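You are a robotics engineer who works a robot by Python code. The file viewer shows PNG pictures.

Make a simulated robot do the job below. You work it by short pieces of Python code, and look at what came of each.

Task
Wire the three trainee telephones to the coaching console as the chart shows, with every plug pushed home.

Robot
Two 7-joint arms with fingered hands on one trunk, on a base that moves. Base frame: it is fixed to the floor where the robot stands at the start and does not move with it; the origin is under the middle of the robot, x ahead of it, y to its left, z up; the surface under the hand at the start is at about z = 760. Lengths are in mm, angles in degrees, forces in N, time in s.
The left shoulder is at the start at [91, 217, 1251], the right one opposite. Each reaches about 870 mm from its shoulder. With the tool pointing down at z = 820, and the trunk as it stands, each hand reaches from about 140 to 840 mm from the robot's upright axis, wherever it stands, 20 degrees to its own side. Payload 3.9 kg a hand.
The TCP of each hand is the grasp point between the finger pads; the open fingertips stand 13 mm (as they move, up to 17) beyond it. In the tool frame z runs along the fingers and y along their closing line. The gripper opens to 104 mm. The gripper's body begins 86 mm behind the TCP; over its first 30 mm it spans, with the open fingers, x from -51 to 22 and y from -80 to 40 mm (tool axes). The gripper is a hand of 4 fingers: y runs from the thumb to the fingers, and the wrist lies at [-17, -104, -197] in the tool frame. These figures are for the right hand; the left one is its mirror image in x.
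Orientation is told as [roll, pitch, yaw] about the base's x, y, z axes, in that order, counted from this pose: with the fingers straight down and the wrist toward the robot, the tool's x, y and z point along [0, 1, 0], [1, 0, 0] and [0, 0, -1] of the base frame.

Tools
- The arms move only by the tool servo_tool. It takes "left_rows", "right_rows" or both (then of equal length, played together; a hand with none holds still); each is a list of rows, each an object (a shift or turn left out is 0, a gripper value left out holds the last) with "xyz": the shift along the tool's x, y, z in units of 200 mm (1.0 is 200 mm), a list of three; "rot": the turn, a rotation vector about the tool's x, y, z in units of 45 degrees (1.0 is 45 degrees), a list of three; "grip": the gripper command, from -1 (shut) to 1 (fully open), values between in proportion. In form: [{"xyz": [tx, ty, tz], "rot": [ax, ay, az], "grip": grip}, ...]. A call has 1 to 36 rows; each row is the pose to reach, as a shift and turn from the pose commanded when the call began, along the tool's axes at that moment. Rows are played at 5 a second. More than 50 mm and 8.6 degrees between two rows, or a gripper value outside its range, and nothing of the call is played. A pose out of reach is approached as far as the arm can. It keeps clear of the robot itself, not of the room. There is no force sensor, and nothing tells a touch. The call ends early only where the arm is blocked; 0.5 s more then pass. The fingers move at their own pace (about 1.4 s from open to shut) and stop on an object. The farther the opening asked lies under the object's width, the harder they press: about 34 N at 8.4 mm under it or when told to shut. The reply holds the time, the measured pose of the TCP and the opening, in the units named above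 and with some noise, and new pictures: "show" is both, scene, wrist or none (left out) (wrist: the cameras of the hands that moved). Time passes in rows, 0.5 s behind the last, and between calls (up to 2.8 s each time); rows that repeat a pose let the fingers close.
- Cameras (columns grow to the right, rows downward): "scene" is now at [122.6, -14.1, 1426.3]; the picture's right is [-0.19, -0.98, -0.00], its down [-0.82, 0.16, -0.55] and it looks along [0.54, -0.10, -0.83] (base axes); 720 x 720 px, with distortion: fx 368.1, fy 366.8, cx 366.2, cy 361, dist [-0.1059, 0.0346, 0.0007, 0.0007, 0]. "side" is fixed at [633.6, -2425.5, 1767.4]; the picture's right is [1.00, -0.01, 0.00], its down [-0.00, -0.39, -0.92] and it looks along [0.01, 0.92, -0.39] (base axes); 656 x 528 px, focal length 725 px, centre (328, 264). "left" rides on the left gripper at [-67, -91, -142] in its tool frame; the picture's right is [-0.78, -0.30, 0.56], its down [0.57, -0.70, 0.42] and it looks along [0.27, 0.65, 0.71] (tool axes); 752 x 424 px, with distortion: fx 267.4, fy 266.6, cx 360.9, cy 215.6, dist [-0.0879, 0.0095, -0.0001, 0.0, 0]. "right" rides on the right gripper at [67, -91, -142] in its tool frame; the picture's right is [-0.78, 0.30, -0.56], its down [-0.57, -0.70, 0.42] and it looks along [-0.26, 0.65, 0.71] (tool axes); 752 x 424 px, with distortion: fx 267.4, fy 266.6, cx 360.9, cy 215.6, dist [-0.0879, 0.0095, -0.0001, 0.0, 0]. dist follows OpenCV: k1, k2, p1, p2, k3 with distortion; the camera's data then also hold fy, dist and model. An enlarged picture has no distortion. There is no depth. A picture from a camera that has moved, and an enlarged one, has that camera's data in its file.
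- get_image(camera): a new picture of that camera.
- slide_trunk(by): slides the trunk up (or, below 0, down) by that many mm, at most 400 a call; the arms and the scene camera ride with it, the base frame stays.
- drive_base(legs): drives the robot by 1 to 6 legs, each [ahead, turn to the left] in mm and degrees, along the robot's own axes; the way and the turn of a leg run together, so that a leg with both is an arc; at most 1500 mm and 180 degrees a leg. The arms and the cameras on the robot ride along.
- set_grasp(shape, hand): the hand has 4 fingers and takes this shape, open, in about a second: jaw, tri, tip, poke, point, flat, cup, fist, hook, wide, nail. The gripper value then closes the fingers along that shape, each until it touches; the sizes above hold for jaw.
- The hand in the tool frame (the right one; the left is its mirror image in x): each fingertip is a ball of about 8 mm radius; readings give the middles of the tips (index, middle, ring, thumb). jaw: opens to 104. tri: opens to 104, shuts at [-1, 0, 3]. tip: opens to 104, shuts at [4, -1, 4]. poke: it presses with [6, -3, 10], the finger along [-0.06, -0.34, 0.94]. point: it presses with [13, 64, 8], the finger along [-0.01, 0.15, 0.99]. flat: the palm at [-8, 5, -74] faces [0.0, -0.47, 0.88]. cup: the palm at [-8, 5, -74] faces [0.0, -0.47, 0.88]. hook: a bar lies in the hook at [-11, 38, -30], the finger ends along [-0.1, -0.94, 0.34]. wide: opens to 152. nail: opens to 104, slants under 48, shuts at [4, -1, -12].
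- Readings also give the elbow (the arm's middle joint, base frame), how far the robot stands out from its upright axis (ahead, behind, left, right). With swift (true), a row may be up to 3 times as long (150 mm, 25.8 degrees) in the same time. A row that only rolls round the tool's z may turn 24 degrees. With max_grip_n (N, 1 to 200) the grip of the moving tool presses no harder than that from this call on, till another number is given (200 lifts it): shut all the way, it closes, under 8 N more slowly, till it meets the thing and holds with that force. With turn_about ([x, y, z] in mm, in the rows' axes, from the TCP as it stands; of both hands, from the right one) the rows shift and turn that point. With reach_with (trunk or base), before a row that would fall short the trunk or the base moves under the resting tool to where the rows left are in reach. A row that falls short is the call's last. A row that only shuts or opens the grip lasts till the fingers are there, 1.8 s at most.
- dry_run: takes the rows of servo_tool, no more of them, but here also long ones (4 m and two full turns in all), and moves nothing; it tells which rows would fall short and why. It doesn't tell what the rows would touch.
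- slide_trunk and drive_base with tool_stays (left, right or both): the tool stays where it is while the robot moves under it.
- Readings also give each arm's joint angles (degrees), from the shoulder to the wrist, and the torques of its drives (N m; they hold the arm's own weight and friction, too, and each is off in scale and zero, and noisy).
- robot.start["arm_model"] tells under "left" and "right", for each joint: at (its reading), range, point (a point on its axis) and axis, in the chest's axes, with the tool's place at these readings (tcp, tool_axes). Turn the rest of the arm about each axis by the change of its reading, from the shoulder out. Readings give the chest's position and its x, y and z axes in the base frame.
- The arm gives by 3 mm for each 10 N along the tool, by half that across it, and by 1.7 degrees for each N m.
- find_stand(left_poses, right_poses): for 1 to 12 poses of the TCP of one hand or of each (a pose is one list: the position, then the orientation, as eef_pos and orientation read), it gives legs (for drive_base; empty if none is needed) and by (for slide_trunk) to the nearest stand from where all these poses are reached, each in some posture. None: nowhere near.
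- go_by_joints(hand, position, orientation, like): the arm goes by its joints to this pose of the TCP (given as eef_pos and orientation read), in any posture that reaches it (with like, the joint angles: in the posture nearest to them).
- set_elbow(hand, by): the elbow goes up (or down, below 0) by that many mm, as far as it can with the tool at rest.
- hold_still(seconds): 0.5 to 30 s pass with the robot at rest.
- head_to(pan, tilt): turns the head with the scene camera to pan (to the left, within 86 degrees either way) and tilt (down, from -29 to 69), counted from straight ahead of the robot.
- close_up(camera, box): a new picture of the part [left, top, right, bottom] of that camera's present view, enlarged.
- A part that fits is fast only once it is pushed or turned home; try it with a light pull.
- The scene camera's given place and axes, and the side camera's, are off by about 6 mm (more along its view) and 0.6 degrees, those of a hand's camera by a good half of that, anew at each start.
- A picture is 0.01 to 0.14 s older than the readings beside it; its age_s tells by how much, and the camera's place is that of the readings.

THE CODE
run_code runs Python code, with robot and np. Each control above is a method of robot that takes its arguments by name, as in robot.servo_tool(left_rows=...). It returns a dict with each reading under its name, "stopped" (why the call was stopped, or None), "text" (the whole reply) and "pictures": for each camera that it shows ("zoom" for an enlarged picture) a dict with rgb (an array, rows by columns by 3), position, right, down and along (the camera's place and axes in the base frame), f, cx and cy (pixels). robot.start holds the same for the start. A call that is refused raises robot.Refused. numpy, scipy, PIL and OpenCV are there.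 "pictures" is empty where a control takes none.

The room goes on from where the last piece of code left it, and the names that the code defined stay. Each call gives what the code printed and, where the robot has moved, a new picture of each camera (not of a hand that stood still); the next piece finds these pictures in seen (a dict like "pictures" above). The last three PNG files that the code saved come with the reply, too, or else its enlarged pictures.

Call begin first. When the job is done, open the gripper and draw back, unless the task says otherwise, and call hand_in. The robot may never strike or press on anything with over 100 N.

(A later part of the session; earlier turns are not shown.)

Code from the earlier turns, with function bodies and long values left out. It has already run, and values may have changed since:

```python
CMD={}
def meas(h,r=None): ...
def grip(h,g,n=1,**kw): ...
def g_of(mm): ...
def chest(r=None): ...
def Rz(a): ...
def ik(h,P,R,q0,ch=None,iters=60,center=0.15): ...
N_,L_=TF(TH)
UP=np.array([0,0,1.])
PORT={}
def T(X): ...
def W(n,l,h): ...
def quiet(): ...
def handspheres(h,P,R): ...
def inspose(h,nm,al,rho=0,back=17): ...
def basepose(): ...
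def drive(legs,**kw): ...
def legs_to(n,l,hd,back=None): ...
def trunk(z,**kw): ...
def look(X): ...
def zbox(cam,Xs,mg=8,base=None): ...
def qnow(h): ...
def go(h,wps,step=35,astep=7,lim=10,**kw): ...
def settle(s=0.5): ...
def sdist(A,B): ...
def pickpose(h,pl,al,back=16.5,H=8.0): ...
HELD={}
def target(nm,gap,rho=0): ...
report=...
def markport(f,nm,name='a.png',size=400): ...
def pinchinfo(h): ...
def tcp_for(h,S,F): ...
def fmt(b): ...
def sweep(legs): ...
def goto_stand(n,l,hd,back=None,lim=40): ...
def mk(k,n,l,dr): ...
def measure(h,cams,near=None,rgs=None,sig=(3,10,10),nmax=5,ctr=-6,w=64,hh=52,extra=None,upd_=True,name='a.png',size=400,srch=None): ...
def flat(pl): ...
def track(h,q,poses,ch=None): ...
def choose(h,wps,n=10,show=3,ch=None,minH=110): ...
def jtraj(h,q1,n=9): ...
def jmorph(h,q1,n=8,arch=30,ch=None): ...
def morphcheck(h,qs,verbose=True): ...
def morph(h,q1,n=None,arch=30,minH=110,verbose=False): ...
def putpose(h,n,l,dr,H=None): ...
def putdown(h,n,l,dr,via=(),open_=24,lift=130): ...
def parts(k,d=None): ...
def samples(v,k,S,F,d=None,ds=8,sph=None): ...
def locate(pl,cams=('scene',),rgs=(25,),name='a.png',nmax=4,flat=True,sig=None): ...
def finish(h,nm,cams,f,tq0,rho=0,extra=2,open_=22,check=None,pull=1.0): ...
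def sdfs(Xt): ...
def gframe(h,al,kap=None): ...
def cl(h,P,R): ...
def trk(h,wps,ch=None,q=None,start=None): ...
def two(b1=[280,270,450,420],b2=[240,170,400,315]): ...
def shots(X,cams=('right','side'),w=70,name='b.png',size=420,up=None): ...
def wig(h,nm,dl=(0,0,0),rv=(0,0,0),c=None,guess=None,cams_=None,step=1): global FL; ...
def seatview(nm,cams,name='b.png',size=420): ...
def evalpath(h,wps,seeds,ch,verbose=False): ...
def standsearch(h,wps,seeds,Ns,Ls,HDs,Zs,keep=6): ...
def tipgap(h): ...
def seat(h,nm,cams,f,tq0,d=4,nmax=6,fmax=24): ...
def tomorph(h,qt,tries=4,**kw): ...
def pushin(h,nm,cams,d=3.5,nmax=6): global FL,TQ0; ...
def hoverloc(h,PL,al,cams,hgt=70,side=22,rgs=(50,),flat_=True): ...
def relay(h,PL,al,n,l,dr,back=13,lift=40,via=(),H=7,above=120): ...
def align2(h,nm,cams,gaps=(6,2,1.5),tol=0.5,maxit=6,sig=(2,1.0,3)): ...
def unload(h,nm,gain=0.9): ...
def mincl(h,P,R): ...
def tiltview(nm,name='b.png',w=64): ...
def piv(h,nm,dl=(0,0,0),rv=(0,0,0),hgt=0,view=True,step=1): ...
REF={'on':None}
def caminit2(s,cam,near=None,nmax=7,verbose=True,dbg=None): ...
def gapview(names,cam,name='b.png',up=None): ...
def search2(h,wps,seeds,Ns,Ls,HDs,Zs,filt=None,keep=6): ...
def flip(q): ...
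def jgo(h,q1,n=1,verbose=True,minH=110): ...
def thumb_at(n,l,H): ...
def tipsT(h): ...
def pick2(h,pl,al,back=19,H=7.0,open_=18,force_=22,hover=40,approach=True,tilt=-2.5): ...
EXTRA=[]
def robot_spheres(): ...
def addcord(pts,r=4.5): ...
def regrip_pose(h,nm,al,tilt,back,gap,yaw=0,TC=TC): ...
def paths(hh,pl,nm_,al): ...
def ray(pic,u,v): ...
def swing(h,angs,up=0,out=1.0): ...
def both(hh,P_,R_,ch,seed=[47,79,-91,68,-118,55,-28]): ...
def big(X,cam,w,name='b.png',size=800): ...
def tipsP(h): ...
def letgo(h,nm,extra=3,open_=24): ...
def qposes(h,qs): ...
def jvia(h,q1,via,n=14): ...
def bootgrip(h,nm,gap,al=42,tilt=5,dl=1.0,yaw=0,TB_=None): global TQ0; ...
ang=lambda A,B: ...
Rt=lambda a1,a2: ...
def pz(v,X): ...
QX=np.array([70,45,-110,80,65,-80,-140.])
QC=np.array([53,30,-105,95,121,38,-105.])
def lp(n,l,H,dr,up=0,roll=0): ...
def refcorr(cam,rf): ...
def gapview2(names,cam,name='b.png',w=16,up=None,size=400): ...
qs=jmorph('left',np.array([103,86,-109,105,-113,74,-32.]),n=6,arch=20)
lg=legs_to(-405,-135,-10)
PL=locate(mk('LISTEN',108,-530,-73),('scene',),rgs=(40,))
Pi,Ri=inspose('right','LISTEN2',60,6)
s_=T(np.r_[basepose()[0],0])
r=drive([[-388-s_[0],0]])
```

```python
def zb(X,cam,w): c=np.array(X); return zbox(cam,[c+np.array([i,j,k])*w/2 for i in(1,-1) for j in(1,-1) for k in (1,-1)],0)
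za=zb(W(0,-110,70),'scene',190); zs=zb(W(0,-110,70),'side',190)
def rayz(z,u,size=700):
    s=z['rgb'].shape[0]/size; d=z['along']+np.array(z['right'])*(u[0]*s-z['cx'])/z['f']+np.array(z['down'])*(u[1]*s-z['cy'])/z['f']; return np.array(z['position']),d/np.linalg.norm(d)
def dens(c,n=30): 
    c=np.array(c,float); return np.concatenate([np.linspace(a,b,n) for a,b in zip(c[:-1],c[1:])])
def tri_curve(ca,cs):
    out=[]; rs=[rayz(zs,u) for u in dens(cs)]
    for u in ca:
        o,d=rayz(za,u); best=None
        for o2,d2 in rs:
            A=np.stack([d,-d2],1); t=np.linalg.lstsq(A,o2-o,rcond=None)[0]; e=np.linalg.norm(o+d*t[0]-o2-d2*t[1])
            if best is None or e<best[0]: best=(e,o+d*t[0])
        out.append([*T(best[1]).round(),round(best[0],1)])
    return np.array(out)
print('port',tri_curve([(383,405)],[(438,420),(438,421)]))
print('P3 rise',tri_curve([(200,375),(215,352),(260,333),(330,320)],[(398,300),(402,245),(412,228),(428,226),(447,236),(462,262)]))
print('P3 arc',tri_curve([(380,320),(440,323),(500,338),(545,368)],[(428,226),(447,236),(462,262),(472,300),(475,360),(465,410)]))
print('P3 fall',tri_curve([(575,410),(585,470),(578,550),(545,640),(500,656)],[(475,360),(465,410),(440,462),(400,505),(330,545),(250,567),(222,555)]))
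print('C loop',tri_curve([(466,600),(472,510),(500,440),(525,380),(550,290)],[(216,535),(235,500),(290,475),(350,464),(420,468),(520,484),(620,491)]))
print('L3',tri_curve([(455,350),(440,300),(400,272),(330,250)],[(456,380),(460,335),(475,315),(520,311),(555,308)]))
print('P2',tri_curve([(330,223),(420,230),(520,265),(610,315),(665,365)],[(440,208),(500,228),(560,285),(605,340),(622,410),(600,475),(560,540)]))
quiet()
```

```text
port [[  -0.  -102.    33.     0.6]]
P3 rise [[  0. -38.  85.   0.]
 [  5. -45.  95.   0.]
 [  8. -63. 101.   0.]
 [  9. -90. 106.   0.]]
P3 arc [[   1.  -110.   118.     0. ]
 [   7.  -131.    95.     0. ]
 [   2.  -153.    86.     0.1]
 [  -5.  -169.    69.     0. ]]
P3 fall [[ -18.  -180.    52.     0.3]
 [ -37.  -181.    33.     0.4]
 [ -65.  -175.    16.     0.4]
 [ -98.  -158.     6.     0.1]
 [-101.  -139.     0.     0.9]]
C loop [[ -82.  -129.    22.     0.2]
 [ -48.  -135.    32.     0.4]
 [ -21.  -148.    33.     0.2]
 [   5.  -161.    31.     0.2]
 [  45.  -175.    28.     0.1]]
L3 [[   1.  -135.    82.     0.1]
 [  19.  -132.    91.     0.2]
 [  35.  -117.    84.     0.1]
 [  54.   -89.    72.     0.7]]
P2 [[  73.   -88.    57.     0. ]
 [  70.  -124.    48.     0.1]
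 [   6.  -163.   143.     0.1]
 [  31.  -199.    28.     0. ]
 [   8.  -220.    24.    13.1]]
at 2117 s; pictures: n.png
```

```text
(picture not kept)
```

```python
EXTRA.clear()
CORDS=[[(0,-33,72),(0,-38,85),(5,-45,95),(8,-63,101),(9,-90,106),(8,-110,103),(7,-131,95),(2,-153,86),(-5,-169,69),(-18,-180,52),(-37,-181,33),(-65,-175,16),(-98,-158,6),(-101,-139,3),(-82,-129,22),(-48,-135,32),(-21,-148,35),(5,-161,33),(45,-175,28)],[(1,-135,70),(1,-135,82),(19,-132,91),(35,-117,84),(54,-89,72)]]
for c__ in CORDS: addcord(c__,3.5)
CS_=np.array(EXTRA); EXTRA.clear()
for rho in (-5,0,5,10):
    Pi,Ri=inspose('right','LISTEN2',60,rho,back=19+7)
    print(rho,cl('right',Pi,Ri),'cord %.0f'%sdist(handspheres('right',Pi,Ri),CS_))
p,R=CMD['left']; r=go('left',[(p+UP*70,R)]); assert r is not None
r=trunk(1275)
h='right'
PL=locate(flat(PL),('scene',),rgs=(40,))
Pp,Rp=pickpose(h,PL,60,18,7)
q1,err,_,_=ik(h,Pp+UP*150,Rp,np.array([72,48,-101,82,91,-93,-124.]),chest()); print(q1.round(),err)
qs=jmorph(h,q1,n=12,arch=30); print(morphcheck(h,qs))
```

```text
-5 {'table': 33, 'console': 20, 'plugs': -4} cord 8
0 {'table': 33, 'console': 20, 'plugs': -2} cord 9
5 {'table': 33, 'console': 20, 'plugs': 1} cord 7
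10 {'table': 33, 'console': 20, 'plugs': 1} cord 5
plug at [ 110.3 -530.2    6.4] dir -76.1 pitch 1.6 roll -1.7 [(125, 0.3)]
[  81.   46. -102.   83.   99.  -97. -124.] 3.364780354311155e-13
[  76.  119. -100.  120.  150.   10. -118.] [  83. -732.  322.] [-62.  -2.  44.] [297. 307. 284. 297.]
[  76.  119.  -99.  119.  145.    0. -119.] [  85. -712.  315.] [-60.   3.  53.] [302. 306. 284. 302.]
[  78.  117.  -99.  118.  141.   -9. -120.] [  87. -691.  307.] [-57.   8.  63.] [292. 306. 284. 292.]
[  79.  115.  -98.  116.  136.  -19. -120.] [  89. -671.  298.] [-52.  13.  73.] [281. 306. 285. 281.]
[  80.  111.  -98.  114.  131.  -29. -121.] [  91. -651.  286.] [-46.  18.  84.] [270. 306. 286. 270.]
[  82.  106.  -98.  112.  127.  -39. -121.] [  93. -630.  273.] [-39.  22.  96.] [256. 306. 286. 256.]
[  84.   99.  -99.  109.  122.  -49. -122.] [  95. -610.  258.] [-29.  25. 110.] [242. 306. 281. 242.]
[  86.   90. -100.  106.  118.  -58. -122.] [  97. -589.  241.] [-18.  27. 125.] [226. 305. 274. 226.]
[  87.   80. -101.  102.  113.  -68. -123.] [  99. -569.  222.] [ -5.  26. 141.] [210. 305. 265. 210.]
[  86.   69. -102.   97.  108.  -78. -123.] [ 101. -548.  201.] [  8.  22. 157.] [194. 305. 255. 194.]
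[  84.   58. -103.   91.  104.  -87. -124.] [ 103. -528.  180.] [  20.   16. -191.] [176. 305. 243. 176.]
[  81.   46. -102.   83.   99.  -97. -124.] [ 104. -508.  158.] [  29.    9. -182.] [159. 306. 230. 159.]
[159. 305. 230. 159.]
at 2120 s; pictures: scene, right, left, side, a.png
```

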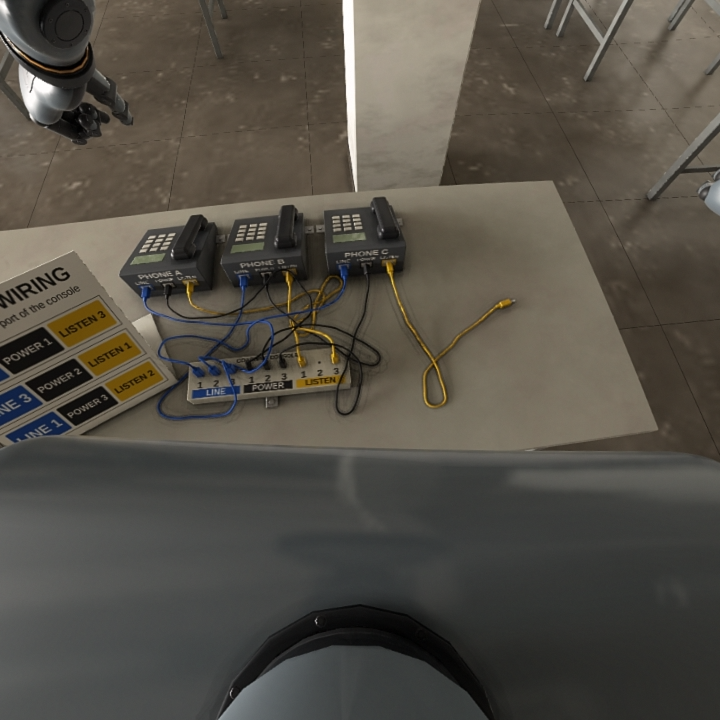

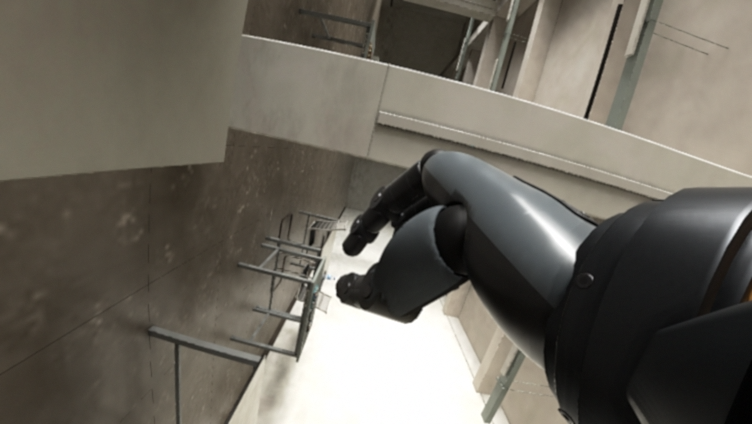

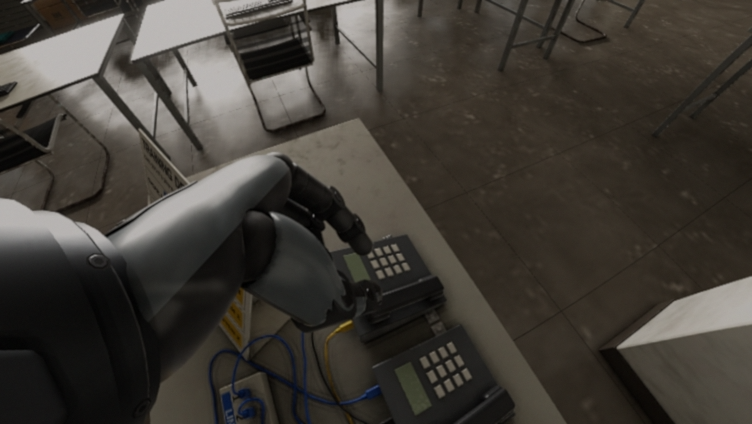

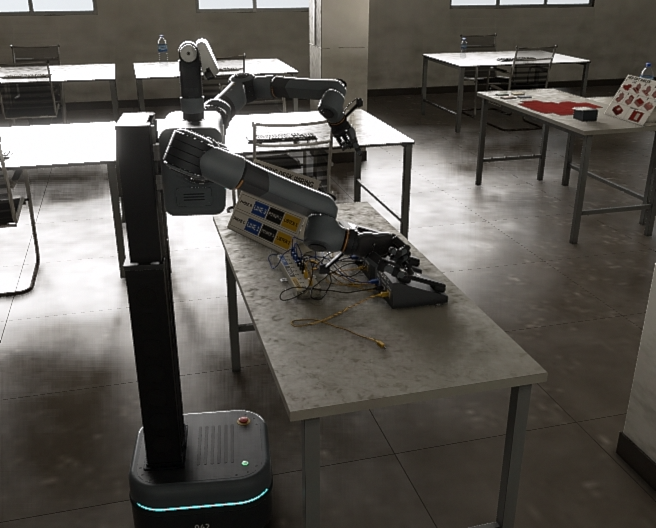

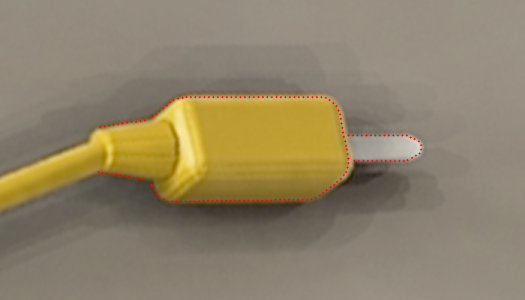

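```python
r=go(h,qposes(h,qs)); assert r is not None
print(qnow(h).round(),T(meas(h)[0]).round())
assert not r.get('bad') and qnow(h)[5]<-60
grip(h,g_of(22),2)
look(W(100,-500,0))
PL=hoverloc(h,PL,60,('right','side'))
print(qnow(h).round())
```

```text
[  86.   44. -110.   82.  104.  -92. -126.] [ 107. -507.  158.]
plug at [ 110.8 -533.2    6.4] dir -74.6 pitch 1.6 roll -1.4 [(142, 0.3), (66, 0.1)]
[  76.   30. -110.   62.  102.  -89. -131.]
at 2131 s; pictures: scene, right, side, a.png
```

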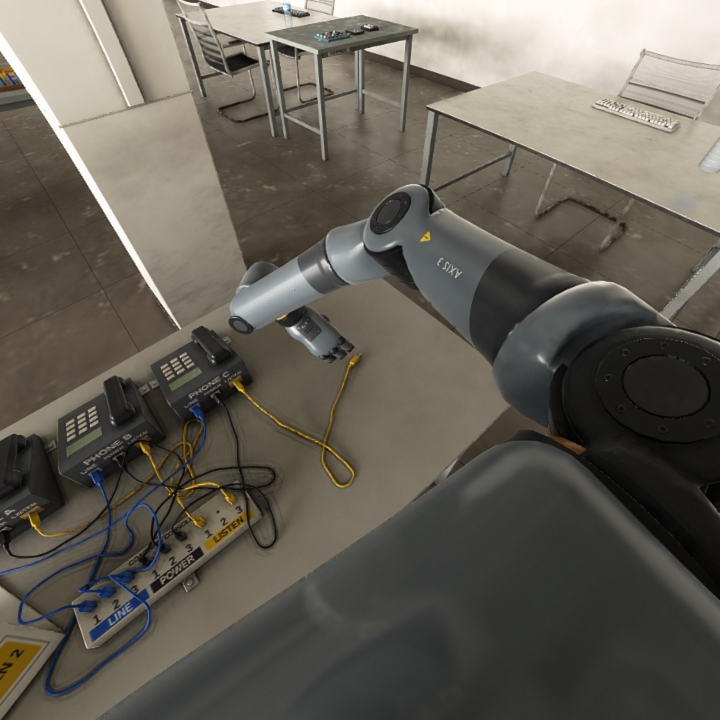

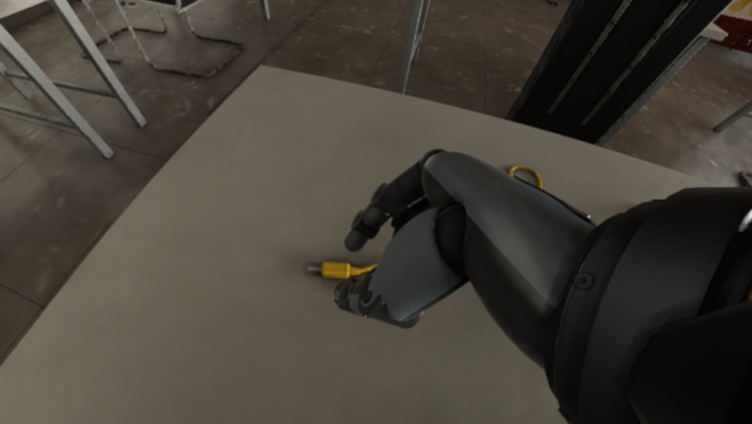

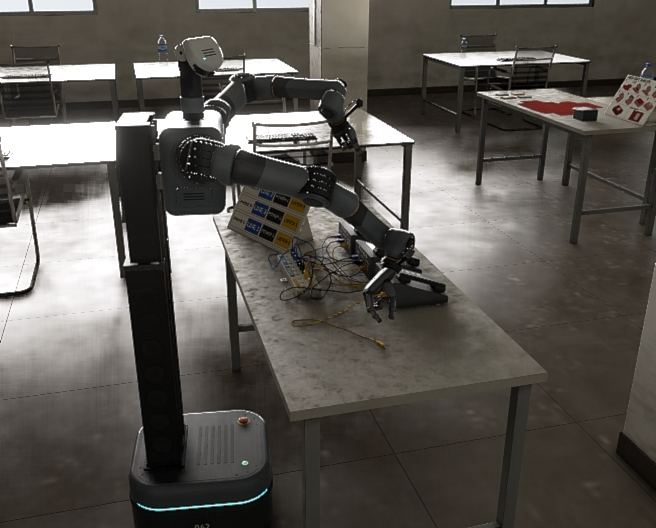

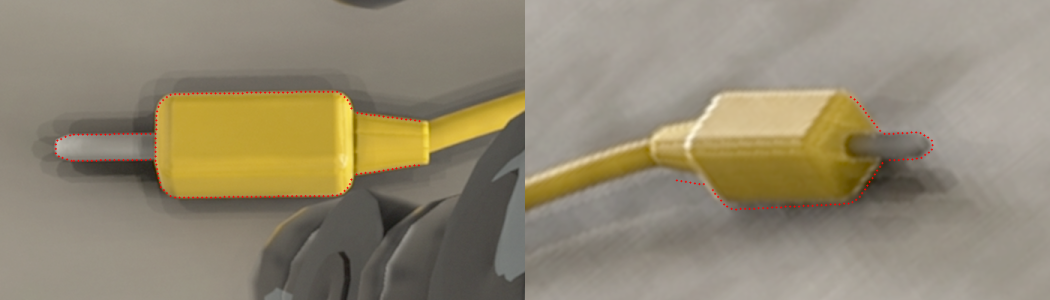

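```python
r=trunk(1245,tool_stays='right'); print(qnow(h).round())
settle(); PL=locate(flat(PL),('right',),rgs=(30,),name=None)
r=pick2(h,PL,60,back=19,tilt=-3,yaw=5,open_=17.5,force_=22)
print(tipsT(h), qnow(h).round())
big(meas(h)[0],'right',70,'a.png',size=450); big(meas(h)[0],'side',70,'b.png',size=450)
```

```text
[  80.   34. -110.   68.  104.  -90. -129.]
plug at [ 110.7 -533.3    6.2] dir -74.9 pitch 0.8 roll -1.4 [(141, 0.3)]
tcp error [ 1.8 -1.   0.7]
at table [array([  88.7, -515.5,    9.3]), array([ 122.5, -511.3,   10. ])]
soft [array([  93.6, -516.1,   10.4]), array([ 120.2, -512.6,   10.7])]
down [array([  93.9, -515.6,    9.9]), array([ 120.5, -512.1,   10.2])]
closed [array([  96.6, -516.2,   11.3]), array([ 119.5, -510.6,   10.3])] 7.598516902551314
lifted 5.756148556212793
[array([  94.9, -514.9,   36.8]), array([ 116.3, -511. ,   36.7])] [  75.   31. -111.   60.  104.  -91. -130.]
at 2145 s; pictures: scene, right, left, side, a.png, b.png
```

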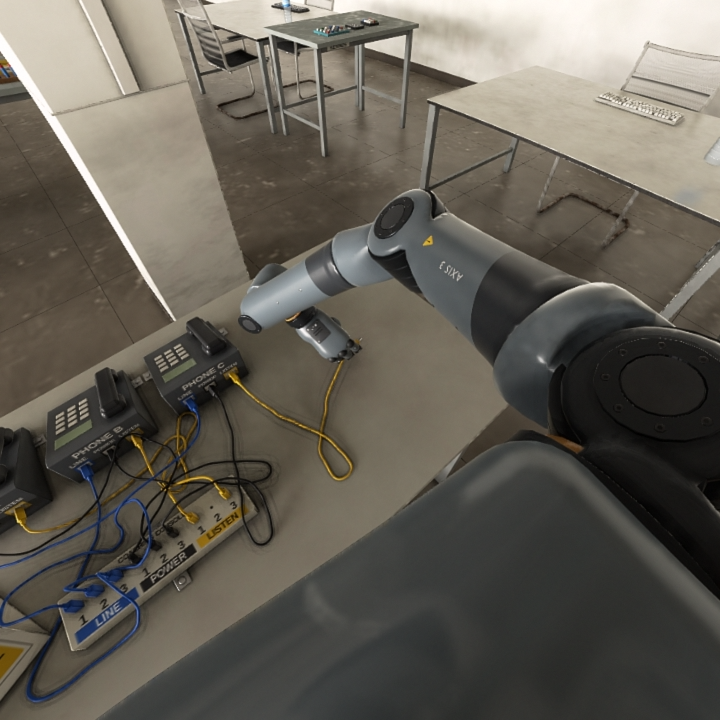

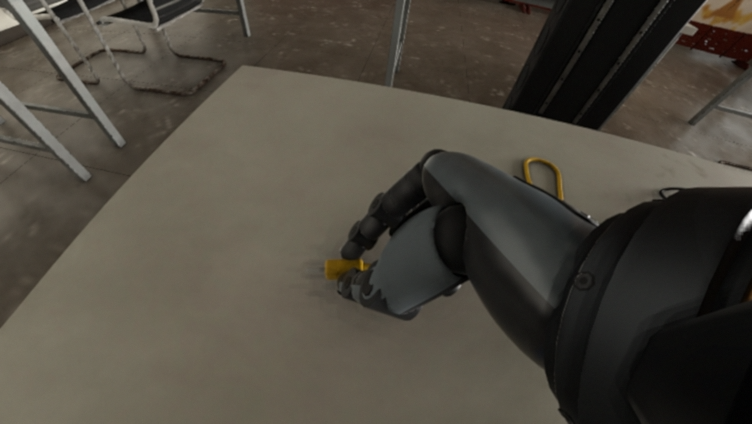

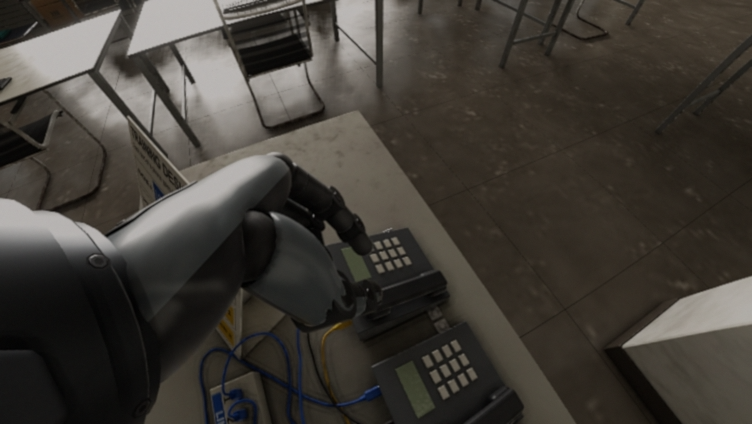

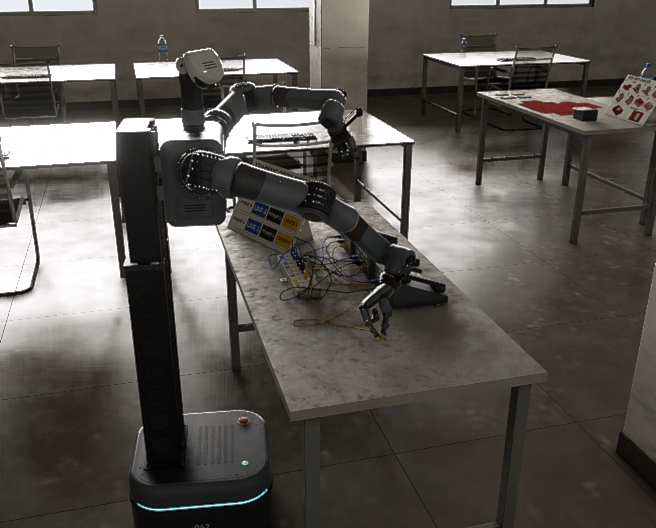

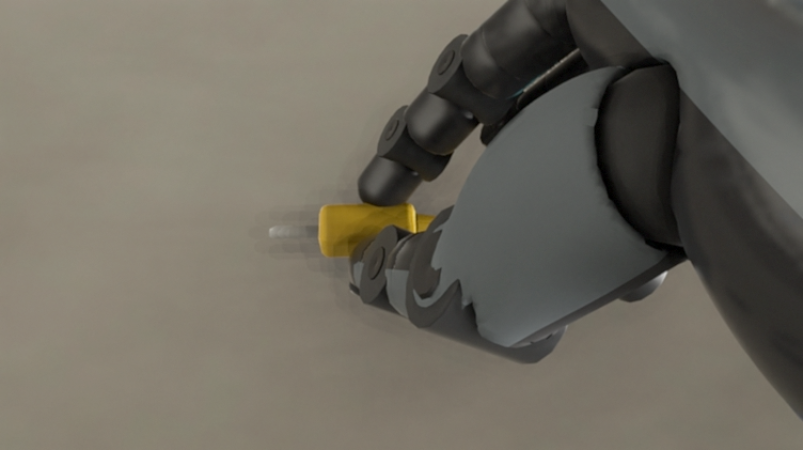

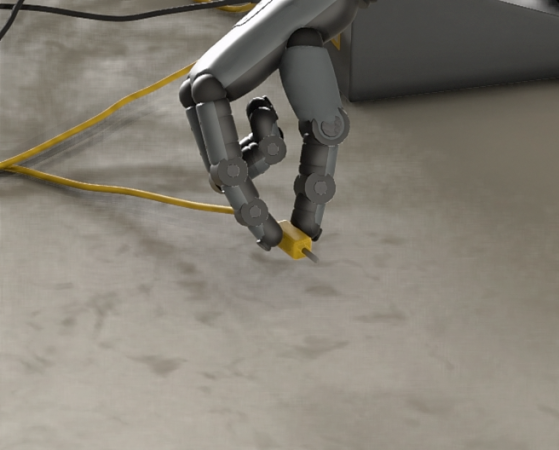

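```python
nm='LISTEN2'; cams=('right','side')
settle(); FL=measure(h,cams,rgs=(40,),nmax=0); pinchinfo(h); tipsP(h)
Pi,Ri=tcp_for(h,*target(nm,2,6))
ch_=(chest()[0]+UP*(1360-chest()[0][2]),chest()[1])
for X in [W(-20,-420,300),W(-40,-430,420),W(-60,-330,300),W(-50,-200,220)]:
    Rq=Rz(-25)@Ri
    q1,err,_,_=ik(h,X,Rq,np.array([55,60,-103,110,135,42,-115.]),ch_); print(T(X).round(),q1.round(),round(err,1))
```

```text
shift in plug axes [-2.22 -3.31  0.54] turn [-1.2 -0.8 -2.6] [(88, 0.2), (50, 0.2)]
pinch in plug frame [-16.9   2.6  -0.2] alpha 58.5 u [0.34 0.94 0.09]
tips in plug frame [array([-19.7,   2.3,  10.2]), array([-18.3,   2.1, -11.5])]
[ -20. -420.  300.] [  31.  105.  -86.  143.  116.   48. -106.] 150.8
[ -40. -430.  420.] [ 41. 146. -88. 143.  96.  37. -70.] 413.1
[ -60. -330.  300.] [  32.   97.  -94.  143.  121.   59. -124.] 291.9
[ -50. -200.  220.] [  28.   49.  -93.  136.  126.   72. -142.] 0.0
at 2145 s; pictures: scene, side, a.png
```

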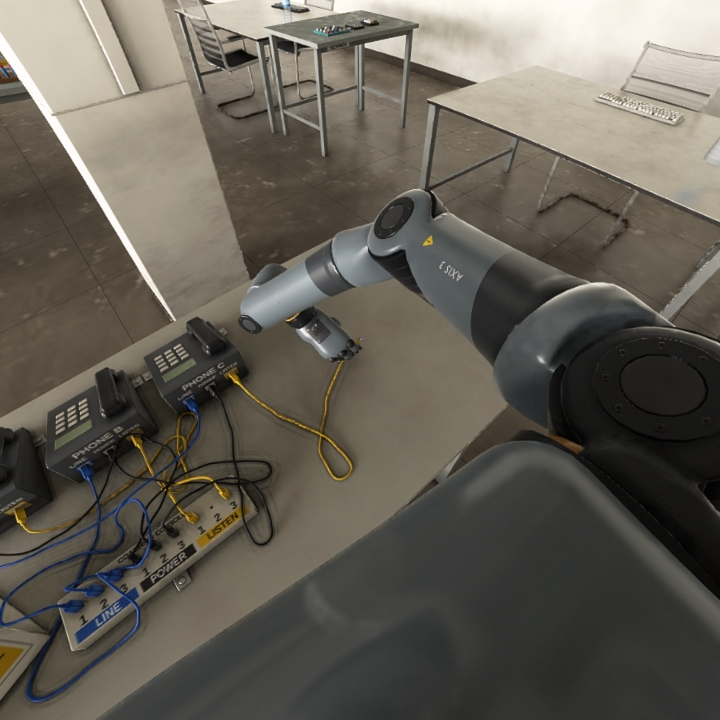

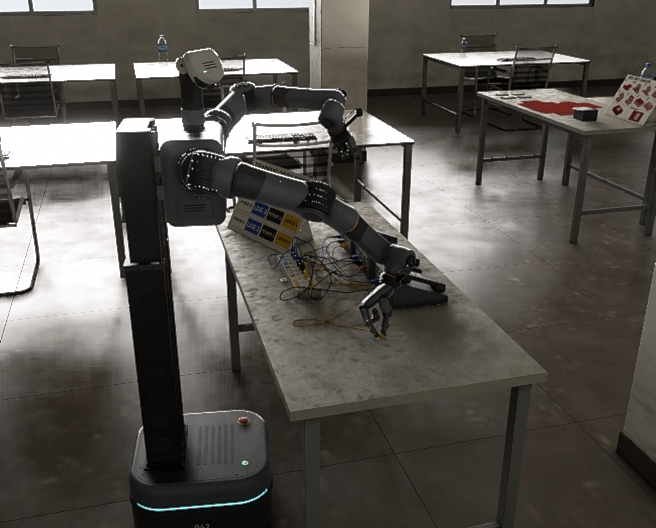

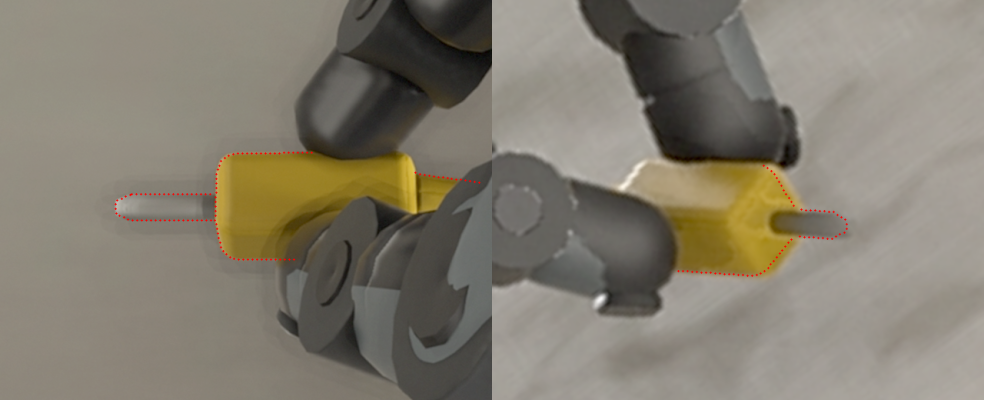

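```python
p,R=CMD[h]; Rx=R.copy()
w=[(W(70,-540,150),Rz(8)@R),(W(0,-560,260),Rz(15)@R)]
trk(h,w)
r=go(h,w,step=15); assert r is not None
r=trunk(1360)
print(T(meas(h)[0]).round(),qnow(h).round(),tipgap(h))
big(W(30,-400,180),'side',400,'b.png',size=600)
```

```text
[  70. -540.  150.] q [  89.   53. -113.   94.  103.  -93. -127.] m 22 clr 102 body 216 other 305
[  -0. -560.  260.] q [ 104.   76. -115.  122.  101. -101. -128.] m 14 clr 224 body 238 other 304
[   0. -557.  376.] [ 104.   76. -116.  122.  101. -101. -128.] 6.102262327644201
at 2152 s; pictures: scene, right, left, side, b.png
```

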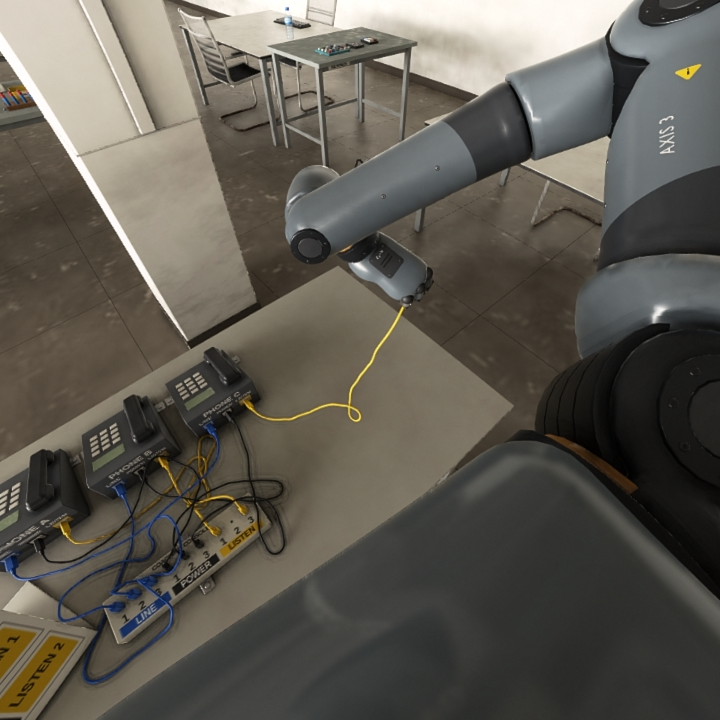

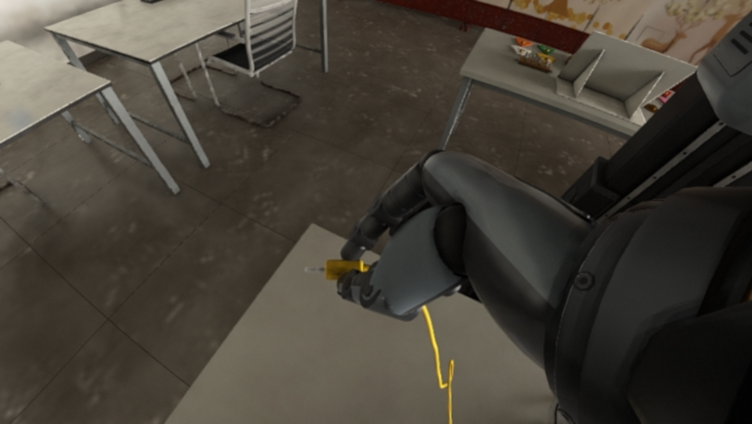

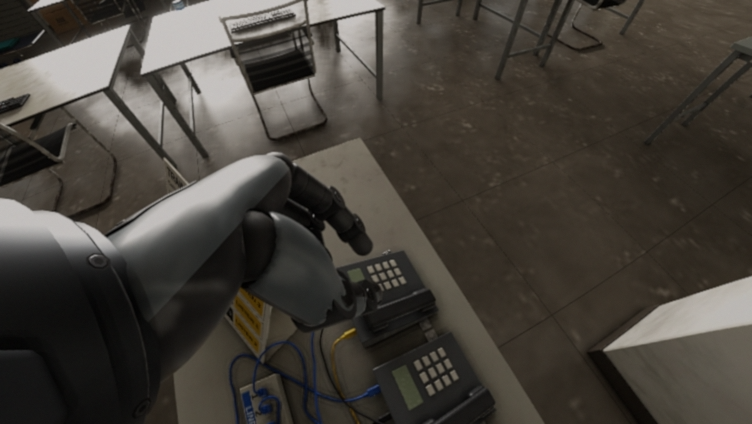

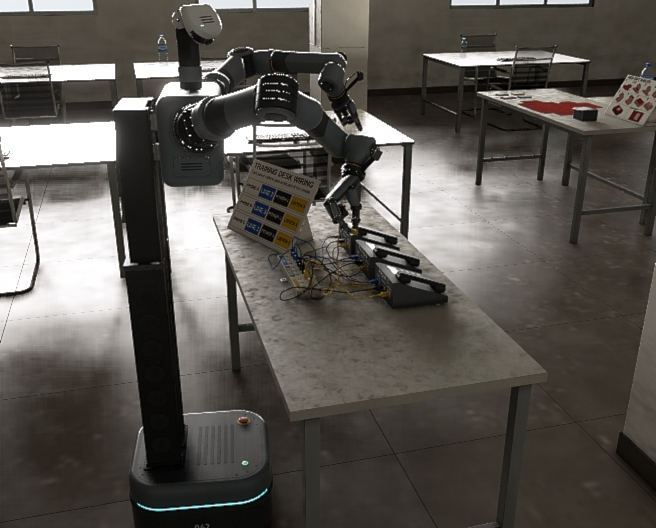

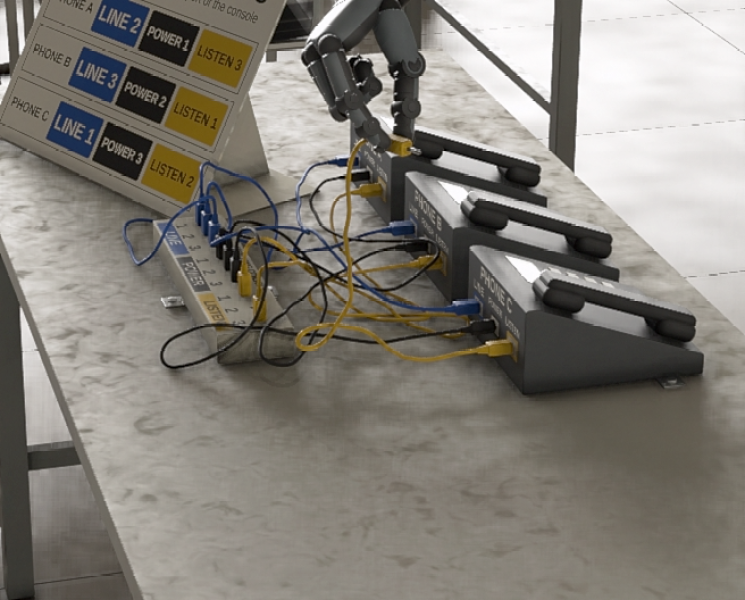

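```python
Xh=Pi+UP*105-N_*45-L_*35
q1,err,_,_=ik(h,Xh,Ri,np.array([45,38,-98,115,125,48,-132.]),chest()); print(q1.round(),err,T(Xh).round())
qs=jvia(h,q1,[W(50,-470,310),W(20,-310,240)],n=14)
print(morphcheck(h,qs))
g_=HELD[h]
for P_,R_ in qposes(h,qs):
    a=R_@g_['F'][:,0]; print(T(P_).round(),'plug dir',(np.stack([N_,L_,UP])@a).round(2),'to boot1 %.0f'%np.linalg.norm(P_-W(182,-270,38)),'cord %.0f'%sdist(handspheres(h,P_,R_),CS_))
quiet()
```

```text
[  37.   47.  -99.  127.  122.   48. -133.] 3.674627471950751e-13 [ -48. -138.  175.]
[ 103.   78. -114.  123.  103.  -90. -128.] [  14. -531.  357.] [  20.   14. -175.] [354. 304. 242. 354.]
[ 101.   80. -112.  123.  104.  -80. -128.] [  29. -506.  337.] [  10.   21. -181.] [330. 304. 243. 330.]
[  98.   82. -111.  123.  106.  -69. -129.] [  44. -480.  318.] [  -0.   26. -189.] [307. 304. 245. 307.]
[  94.   84. -109.  125.  107.  -59. -129.] [  46. -451.  302.] [-12.  28. 163.] [288. 304. 245. 288.]
[  89.   86. -108.  128.  109.  -48. -130.] [  40. -419.  288.] [-23.  28. 154.] [272. 305. 235. 272.]
[  84.   87. -106.  131.  110.  -37. -130.] [  34. -387.  274.] [-33.  26. 146.] [257. 305. 221. 257.]
[  79.   86. -105.  132.  112.  -27. -130.] [  29. -356.  260.] [-41.  22. 138.] [242. 306. 203. 242.]
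[  73.   84. -104.  133.  113.  -16. -131.] [  23. -324.  246.] [-48.  18. 131.] [229. 306. 184. 229.]
[  67.   80. -103.  134.  114.   -5. -131.] [  13. -292.  233.] [-54.  12. 124.] [202. 307. 160. 218.]
[  61.   76. -103.  134.  116.    5. -132.] [   1. -261.  222.] [-57.   5. 117.] [174. 307. 132. 208.]
[  54.   71. -102.  134.  117.   16. -132.] [ -12. -230.  210.] [-59.  -2. 111.] [150. 308. 103. 199.]
[  48.   64. -101.  132.  119.   27. -133.] [ -24. -200.  199.] [-60.  -8. 103.] [131. 309.  74. 177.]
[  42.   56. -100.  130.  120.   38. -133.] [ -36. -169.  187.] [-59. -15.  95.] [120. 309.  51. 158.]
[  37.   47.  -99.  127.  122.   48. -133.] [ -48. -138.  175.] [-56. -20.  86.] [113. 310.  34. 144.]
[113. 304.  34. 144.]
[  14. -531.  357.] plug dir [ 0.46 -0.88 -0.13] to boot1 445 cord 428
[  29. -506.  337.] plug dir [ 0.43 -0.87 -0.23] to boot1 411 cord 399
[  44. -480.  318.] plug dir [ 0.41 -0.85 -0.33] to boot1 376 cord 371
[  46. -451.  302.] plug dir [ 0.39 -0.81 -0.44] to boot1 347 cord 343
[  40. -419.  288.] plug dir [ 0.37 -0.76 -0.54] to boot1 324 cord 314
[  34. -387.  274.] plug dir [ 0.35 -0.69 -0.63] to boot1 302 cord 280
[  29. -356.  260.] plug dir [ 0.32 -0.62 -0.72] to boot1 283 cord 244
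[  23. -324.  246.] plug dir [ 0.29 -0.54 -0.79] to boot1 268 cord 210
[  13. -292.  233.] plug dir [ 0.25 -0.46 -0.85] to boot1 259 cord 177
[   1. -261.  222.] plug dir [ 0.21 -0.37 -0.91] to boot1 258 cord 150
[ -12. -230.  210.] plug dir [ 0.15 -0.27 -0.95] to boot1 262 cord 127
[ -24. -200.  199.] plug dir [ 0.1  -0.18 -0.98] to boot1 270 cord 111
[ -36. -169.  187.] plug dir [ 0.05 -0.08 -1.  ] to boot1 283 cord 99
[ -48. -138.  175.] plug dir [-0. -0. -1.] to boot1 299 cord 91
at 2152 s; pictures: n.png
```

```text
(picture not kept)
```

```python
r=go(h,qposes(h,qs[:4]),step=20,astep=6); assert r is not None and not r.get('bad')
r=drive([[-45,0]])
q1,err,_,_=ik(h,Xh,Ri,np.array([45,38,-98,115,125,48,-132.]),chest()); print(q1.round(),err,T(Xh).round())
qs=jvia(h,q1,[W(-10,-300,250)],n=11)
print(morphcheck(h,qs))
look(W(0,-250,100)); quiet()
```

```text
stand [-440. -138.] -8.0 z 1361.3
[  43.   46.  -98.  122.  125.   45. -129.] 3.4572926581462915e-13 [ -48. -138.  175.]
[  89.   86. -107.  128.  107.  -50. -128.] [  -5. -419.  294.] [-21.  29. 155.] [278. 305. 236. 278.]
[  86.   86. -106.  130.  109.  -40. -128.] [  -6. -390.  283.] [-30.  27. 147.] [266. 305. 228. 266.]
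[  82.   85. -105.  131.  111.  -31. -128.] [  -8. -361.  272.] [-38.  24. 140.] [255. 306. 215. 255.]
[  77.   83. -104.  131.  113.  -21. -128.] [  -9. -332.  262.] [-45.  20. 133.] [244. 306. 202. 244.]
[  73.   80. -103.  131.  115.  -12. -128.] [ -10. -303.  251.] [-51.  15. 127.] [225. 306. 187. 234.]
[  68.   77. -103.  131.  116.   -2. -128.] [ -16. -275.  239.] [-55.   9. 121.] [198. 307. 168. 223.]
[  62.   72. -102.  131.  118.    7. -128.] [ -22. -248.  226.] [-57.   3. 115.] [173. 307. 148. 213.]
[  57.   67. -101.  129.  120.   17. -128.] [ -29. -220.  213.] [-59.  -3. 109.] [152. 308. 126. 203.]
[  52.   61. -100.  128.  122.   26. -128.] [ -35. -193.  201.] [-59.  -9. 102.] [135. 308. 106. 180.]
[  47.   54.  -99.  125.  123.   36. -129.] [ -42. -165.  188.] [-58. -15.  94.] [123. 309.  88. 160.]
[  43.   46.  -98.  122.  125.   45. -129.] [ -48. -138.  175.] [-56. -20.  86.] [113. 309.  74. 144.]
[113. 305.  74. 144.]
at 2158 s; pictures: scene, right, left, side, n.png
```

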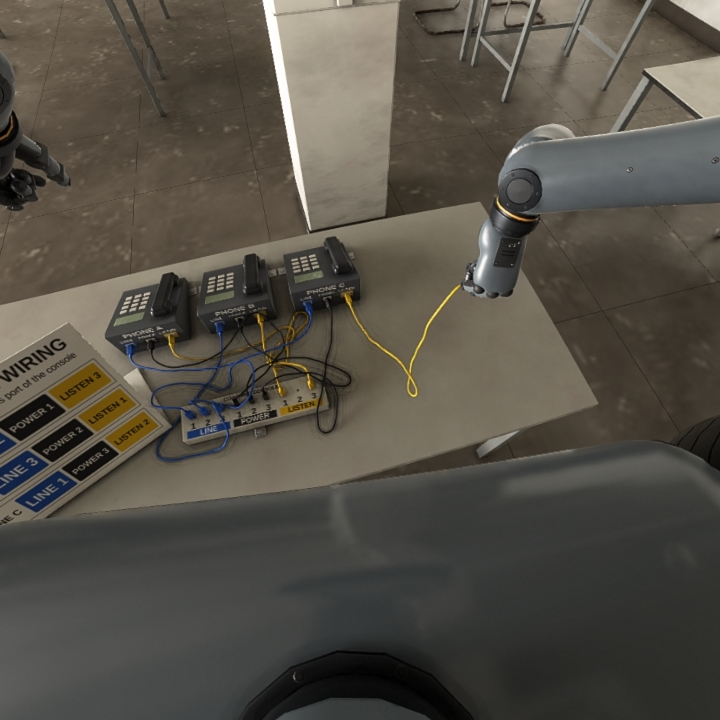

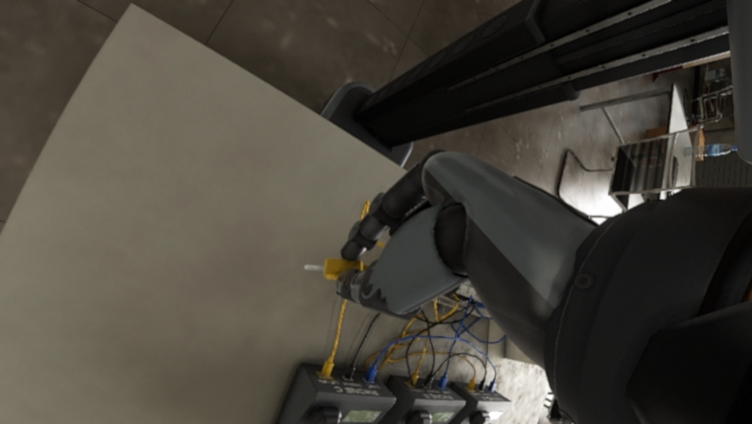

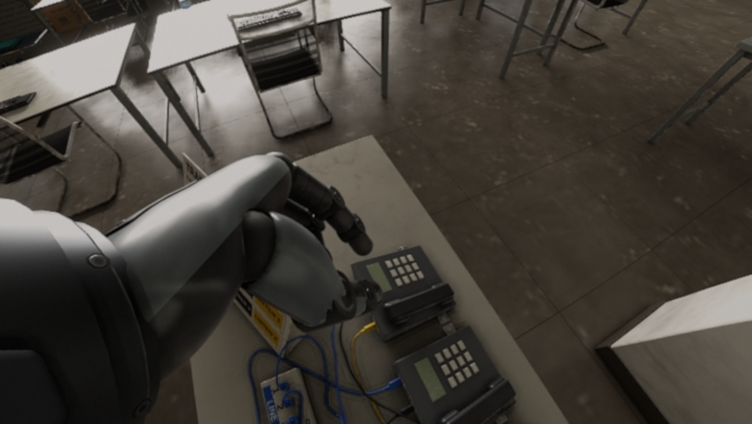

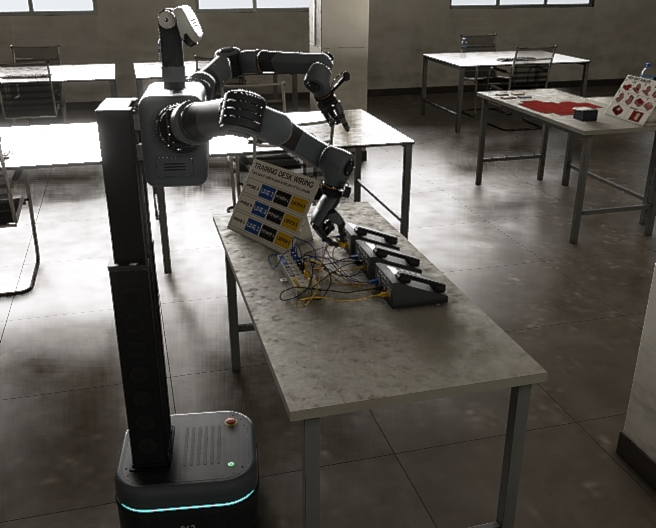

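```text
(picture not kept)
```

```python
r=go(h,qposes(h,qs),step=20,astep=6); assert r is not None
print(qnow(h).round(),T(meas(h)[0]).round(),tipgap(h))
look(W(0,-130,80))
big(W(0,-150,110),'scene',240,'a.png',size=600); big(W(0,-150,110),'side',240,'b.png',size=600)
```

```text
[  38.   47.  -93.  122.  125.   41. -132.] [ -44. -137.  170.] 5.40397159407571
at 2165 s; pictures: scene, right, side, a.png, b.png
```

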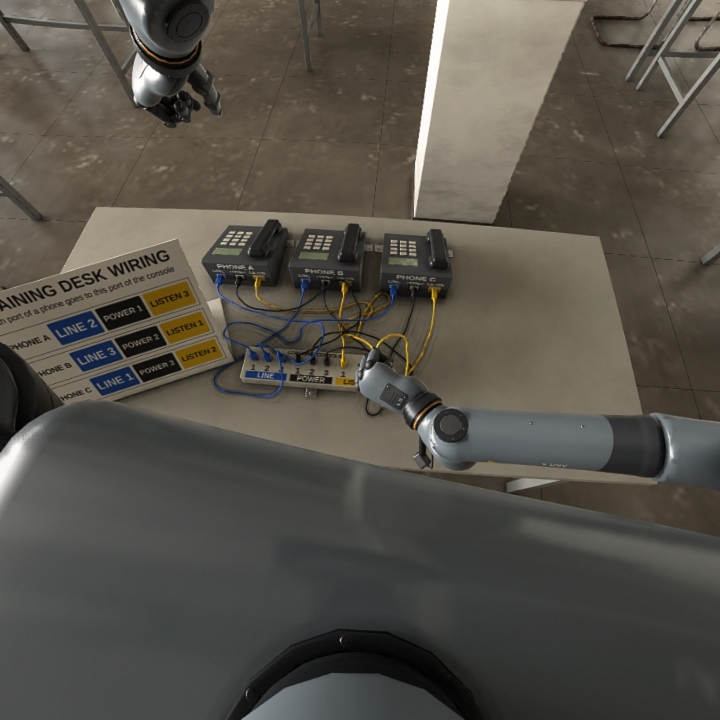

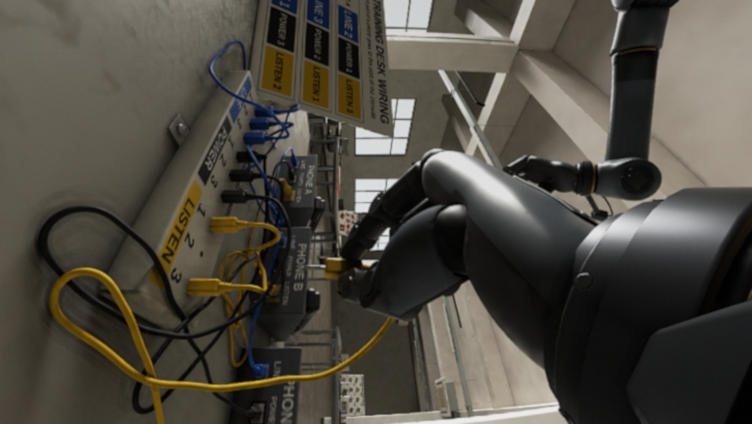

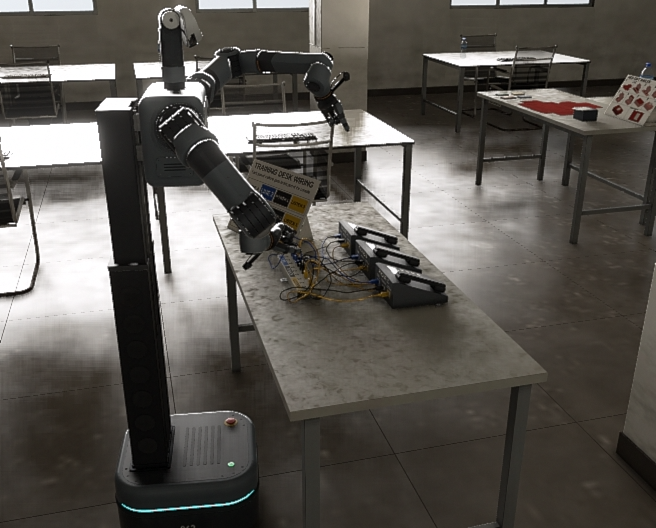

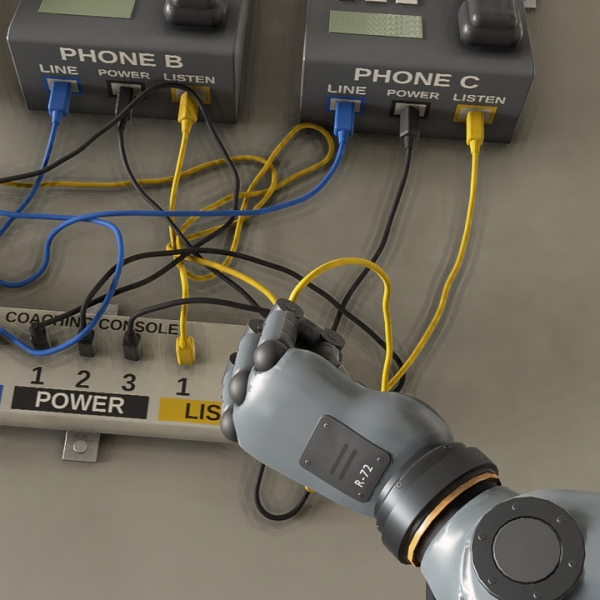

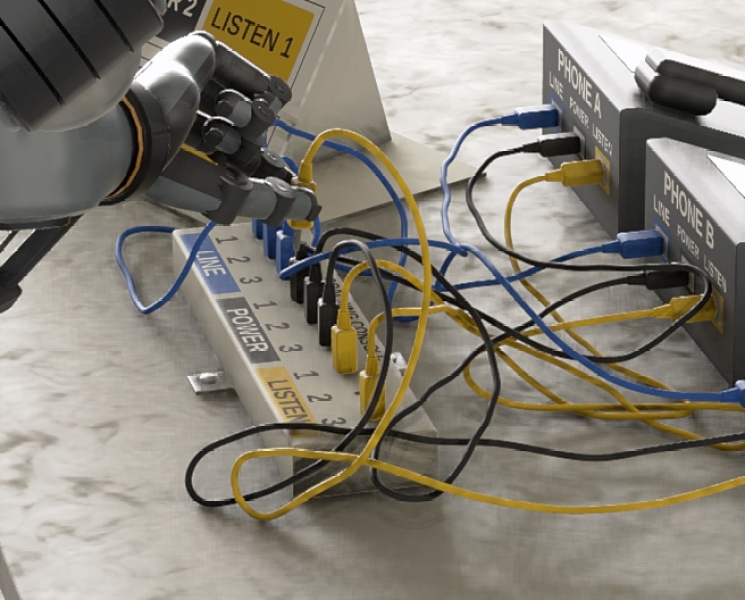

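```python
settle(); print(np.linalg.norm(meas(h)[0]-CMD[h][0]))
FL=measure(h,cams,rgs=(40,),nmax=0,name=None); pinchinfo(h); tipsP(h)
Pi,Ri=tcp_for(h,*target(nm,2,6))
w=[(Pi+UP*50-N_*40-L_*8,Ri),(Pi+UP*12-N_*28,Ri)]
trk(h,w); print([cl(h,*x) for x in w])
r=go(h,w,step=10,lim=6); assert r is not None
settle(); print(np.linalg.norm(meas(h)[0]-CMD[h][0]),qnow(h).round())
REF['on']='LISTEN1'
FL=measure(h,cams,near=PORT[nm],ctr=1,rgs=(40,),nmax=4,name=None); report(FL,nm); markport(FL,nm); pinchinfo(h)
big(W(-10,-110,70),'side',120,'b.png',size=600)
```

```text
3.3431109962103167
shift in plug axes [ 2.5  -1.32 -3.1 ] turn [-10.6  -3.5   5.7] [(88, 1.0), (102, 0.2)]
pinch in plug frame [-18.7   5.1   4.9] alpha 64.2 u [ 0.37  0.92 -0.11]
tips in plug frame [array([-15.8,   1.2,  13.1]), array([-16.6,   6.5,  -7.7])]
[ -48. -106.  122.] q [  32.   36.  -95.  108.  112.   44. -131.] m 29 clr 130 body 77 other 311
[-36. -98.  84.] q [  30.   30.  -96.   97.  106.   43. -124.] m 41 clr 93 body 89 other 311
[{}, {'table': 39, 'console': 39, 'plugs': 39}]
2.1121252212634127 [  30.   30.  -96.   97.  106.   43. -124.]
right located on ['LISTEN2'] [-1.2  0.  -0.3] maxres 0.02
side located on [] [0. 0. 0.] maxres 0
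shift in plug axes [-0.74 -1.01  3.09] turn [ 4.8 -3.6  1.6] [(73, 0.6), (74, 0.3)]
LISTEN2 tip depth -14.77  lateral 28.25 4.00  tilt 2.3 3.2 roll -8.5  shoulder gap 28.24
pinch in plug frame [-17.7   6.8   2.4] alpha 66.1 u [ 0.29  0.96 -0.06]
at 2168 s; pictures: scene, right, side, a.png, b.png
```

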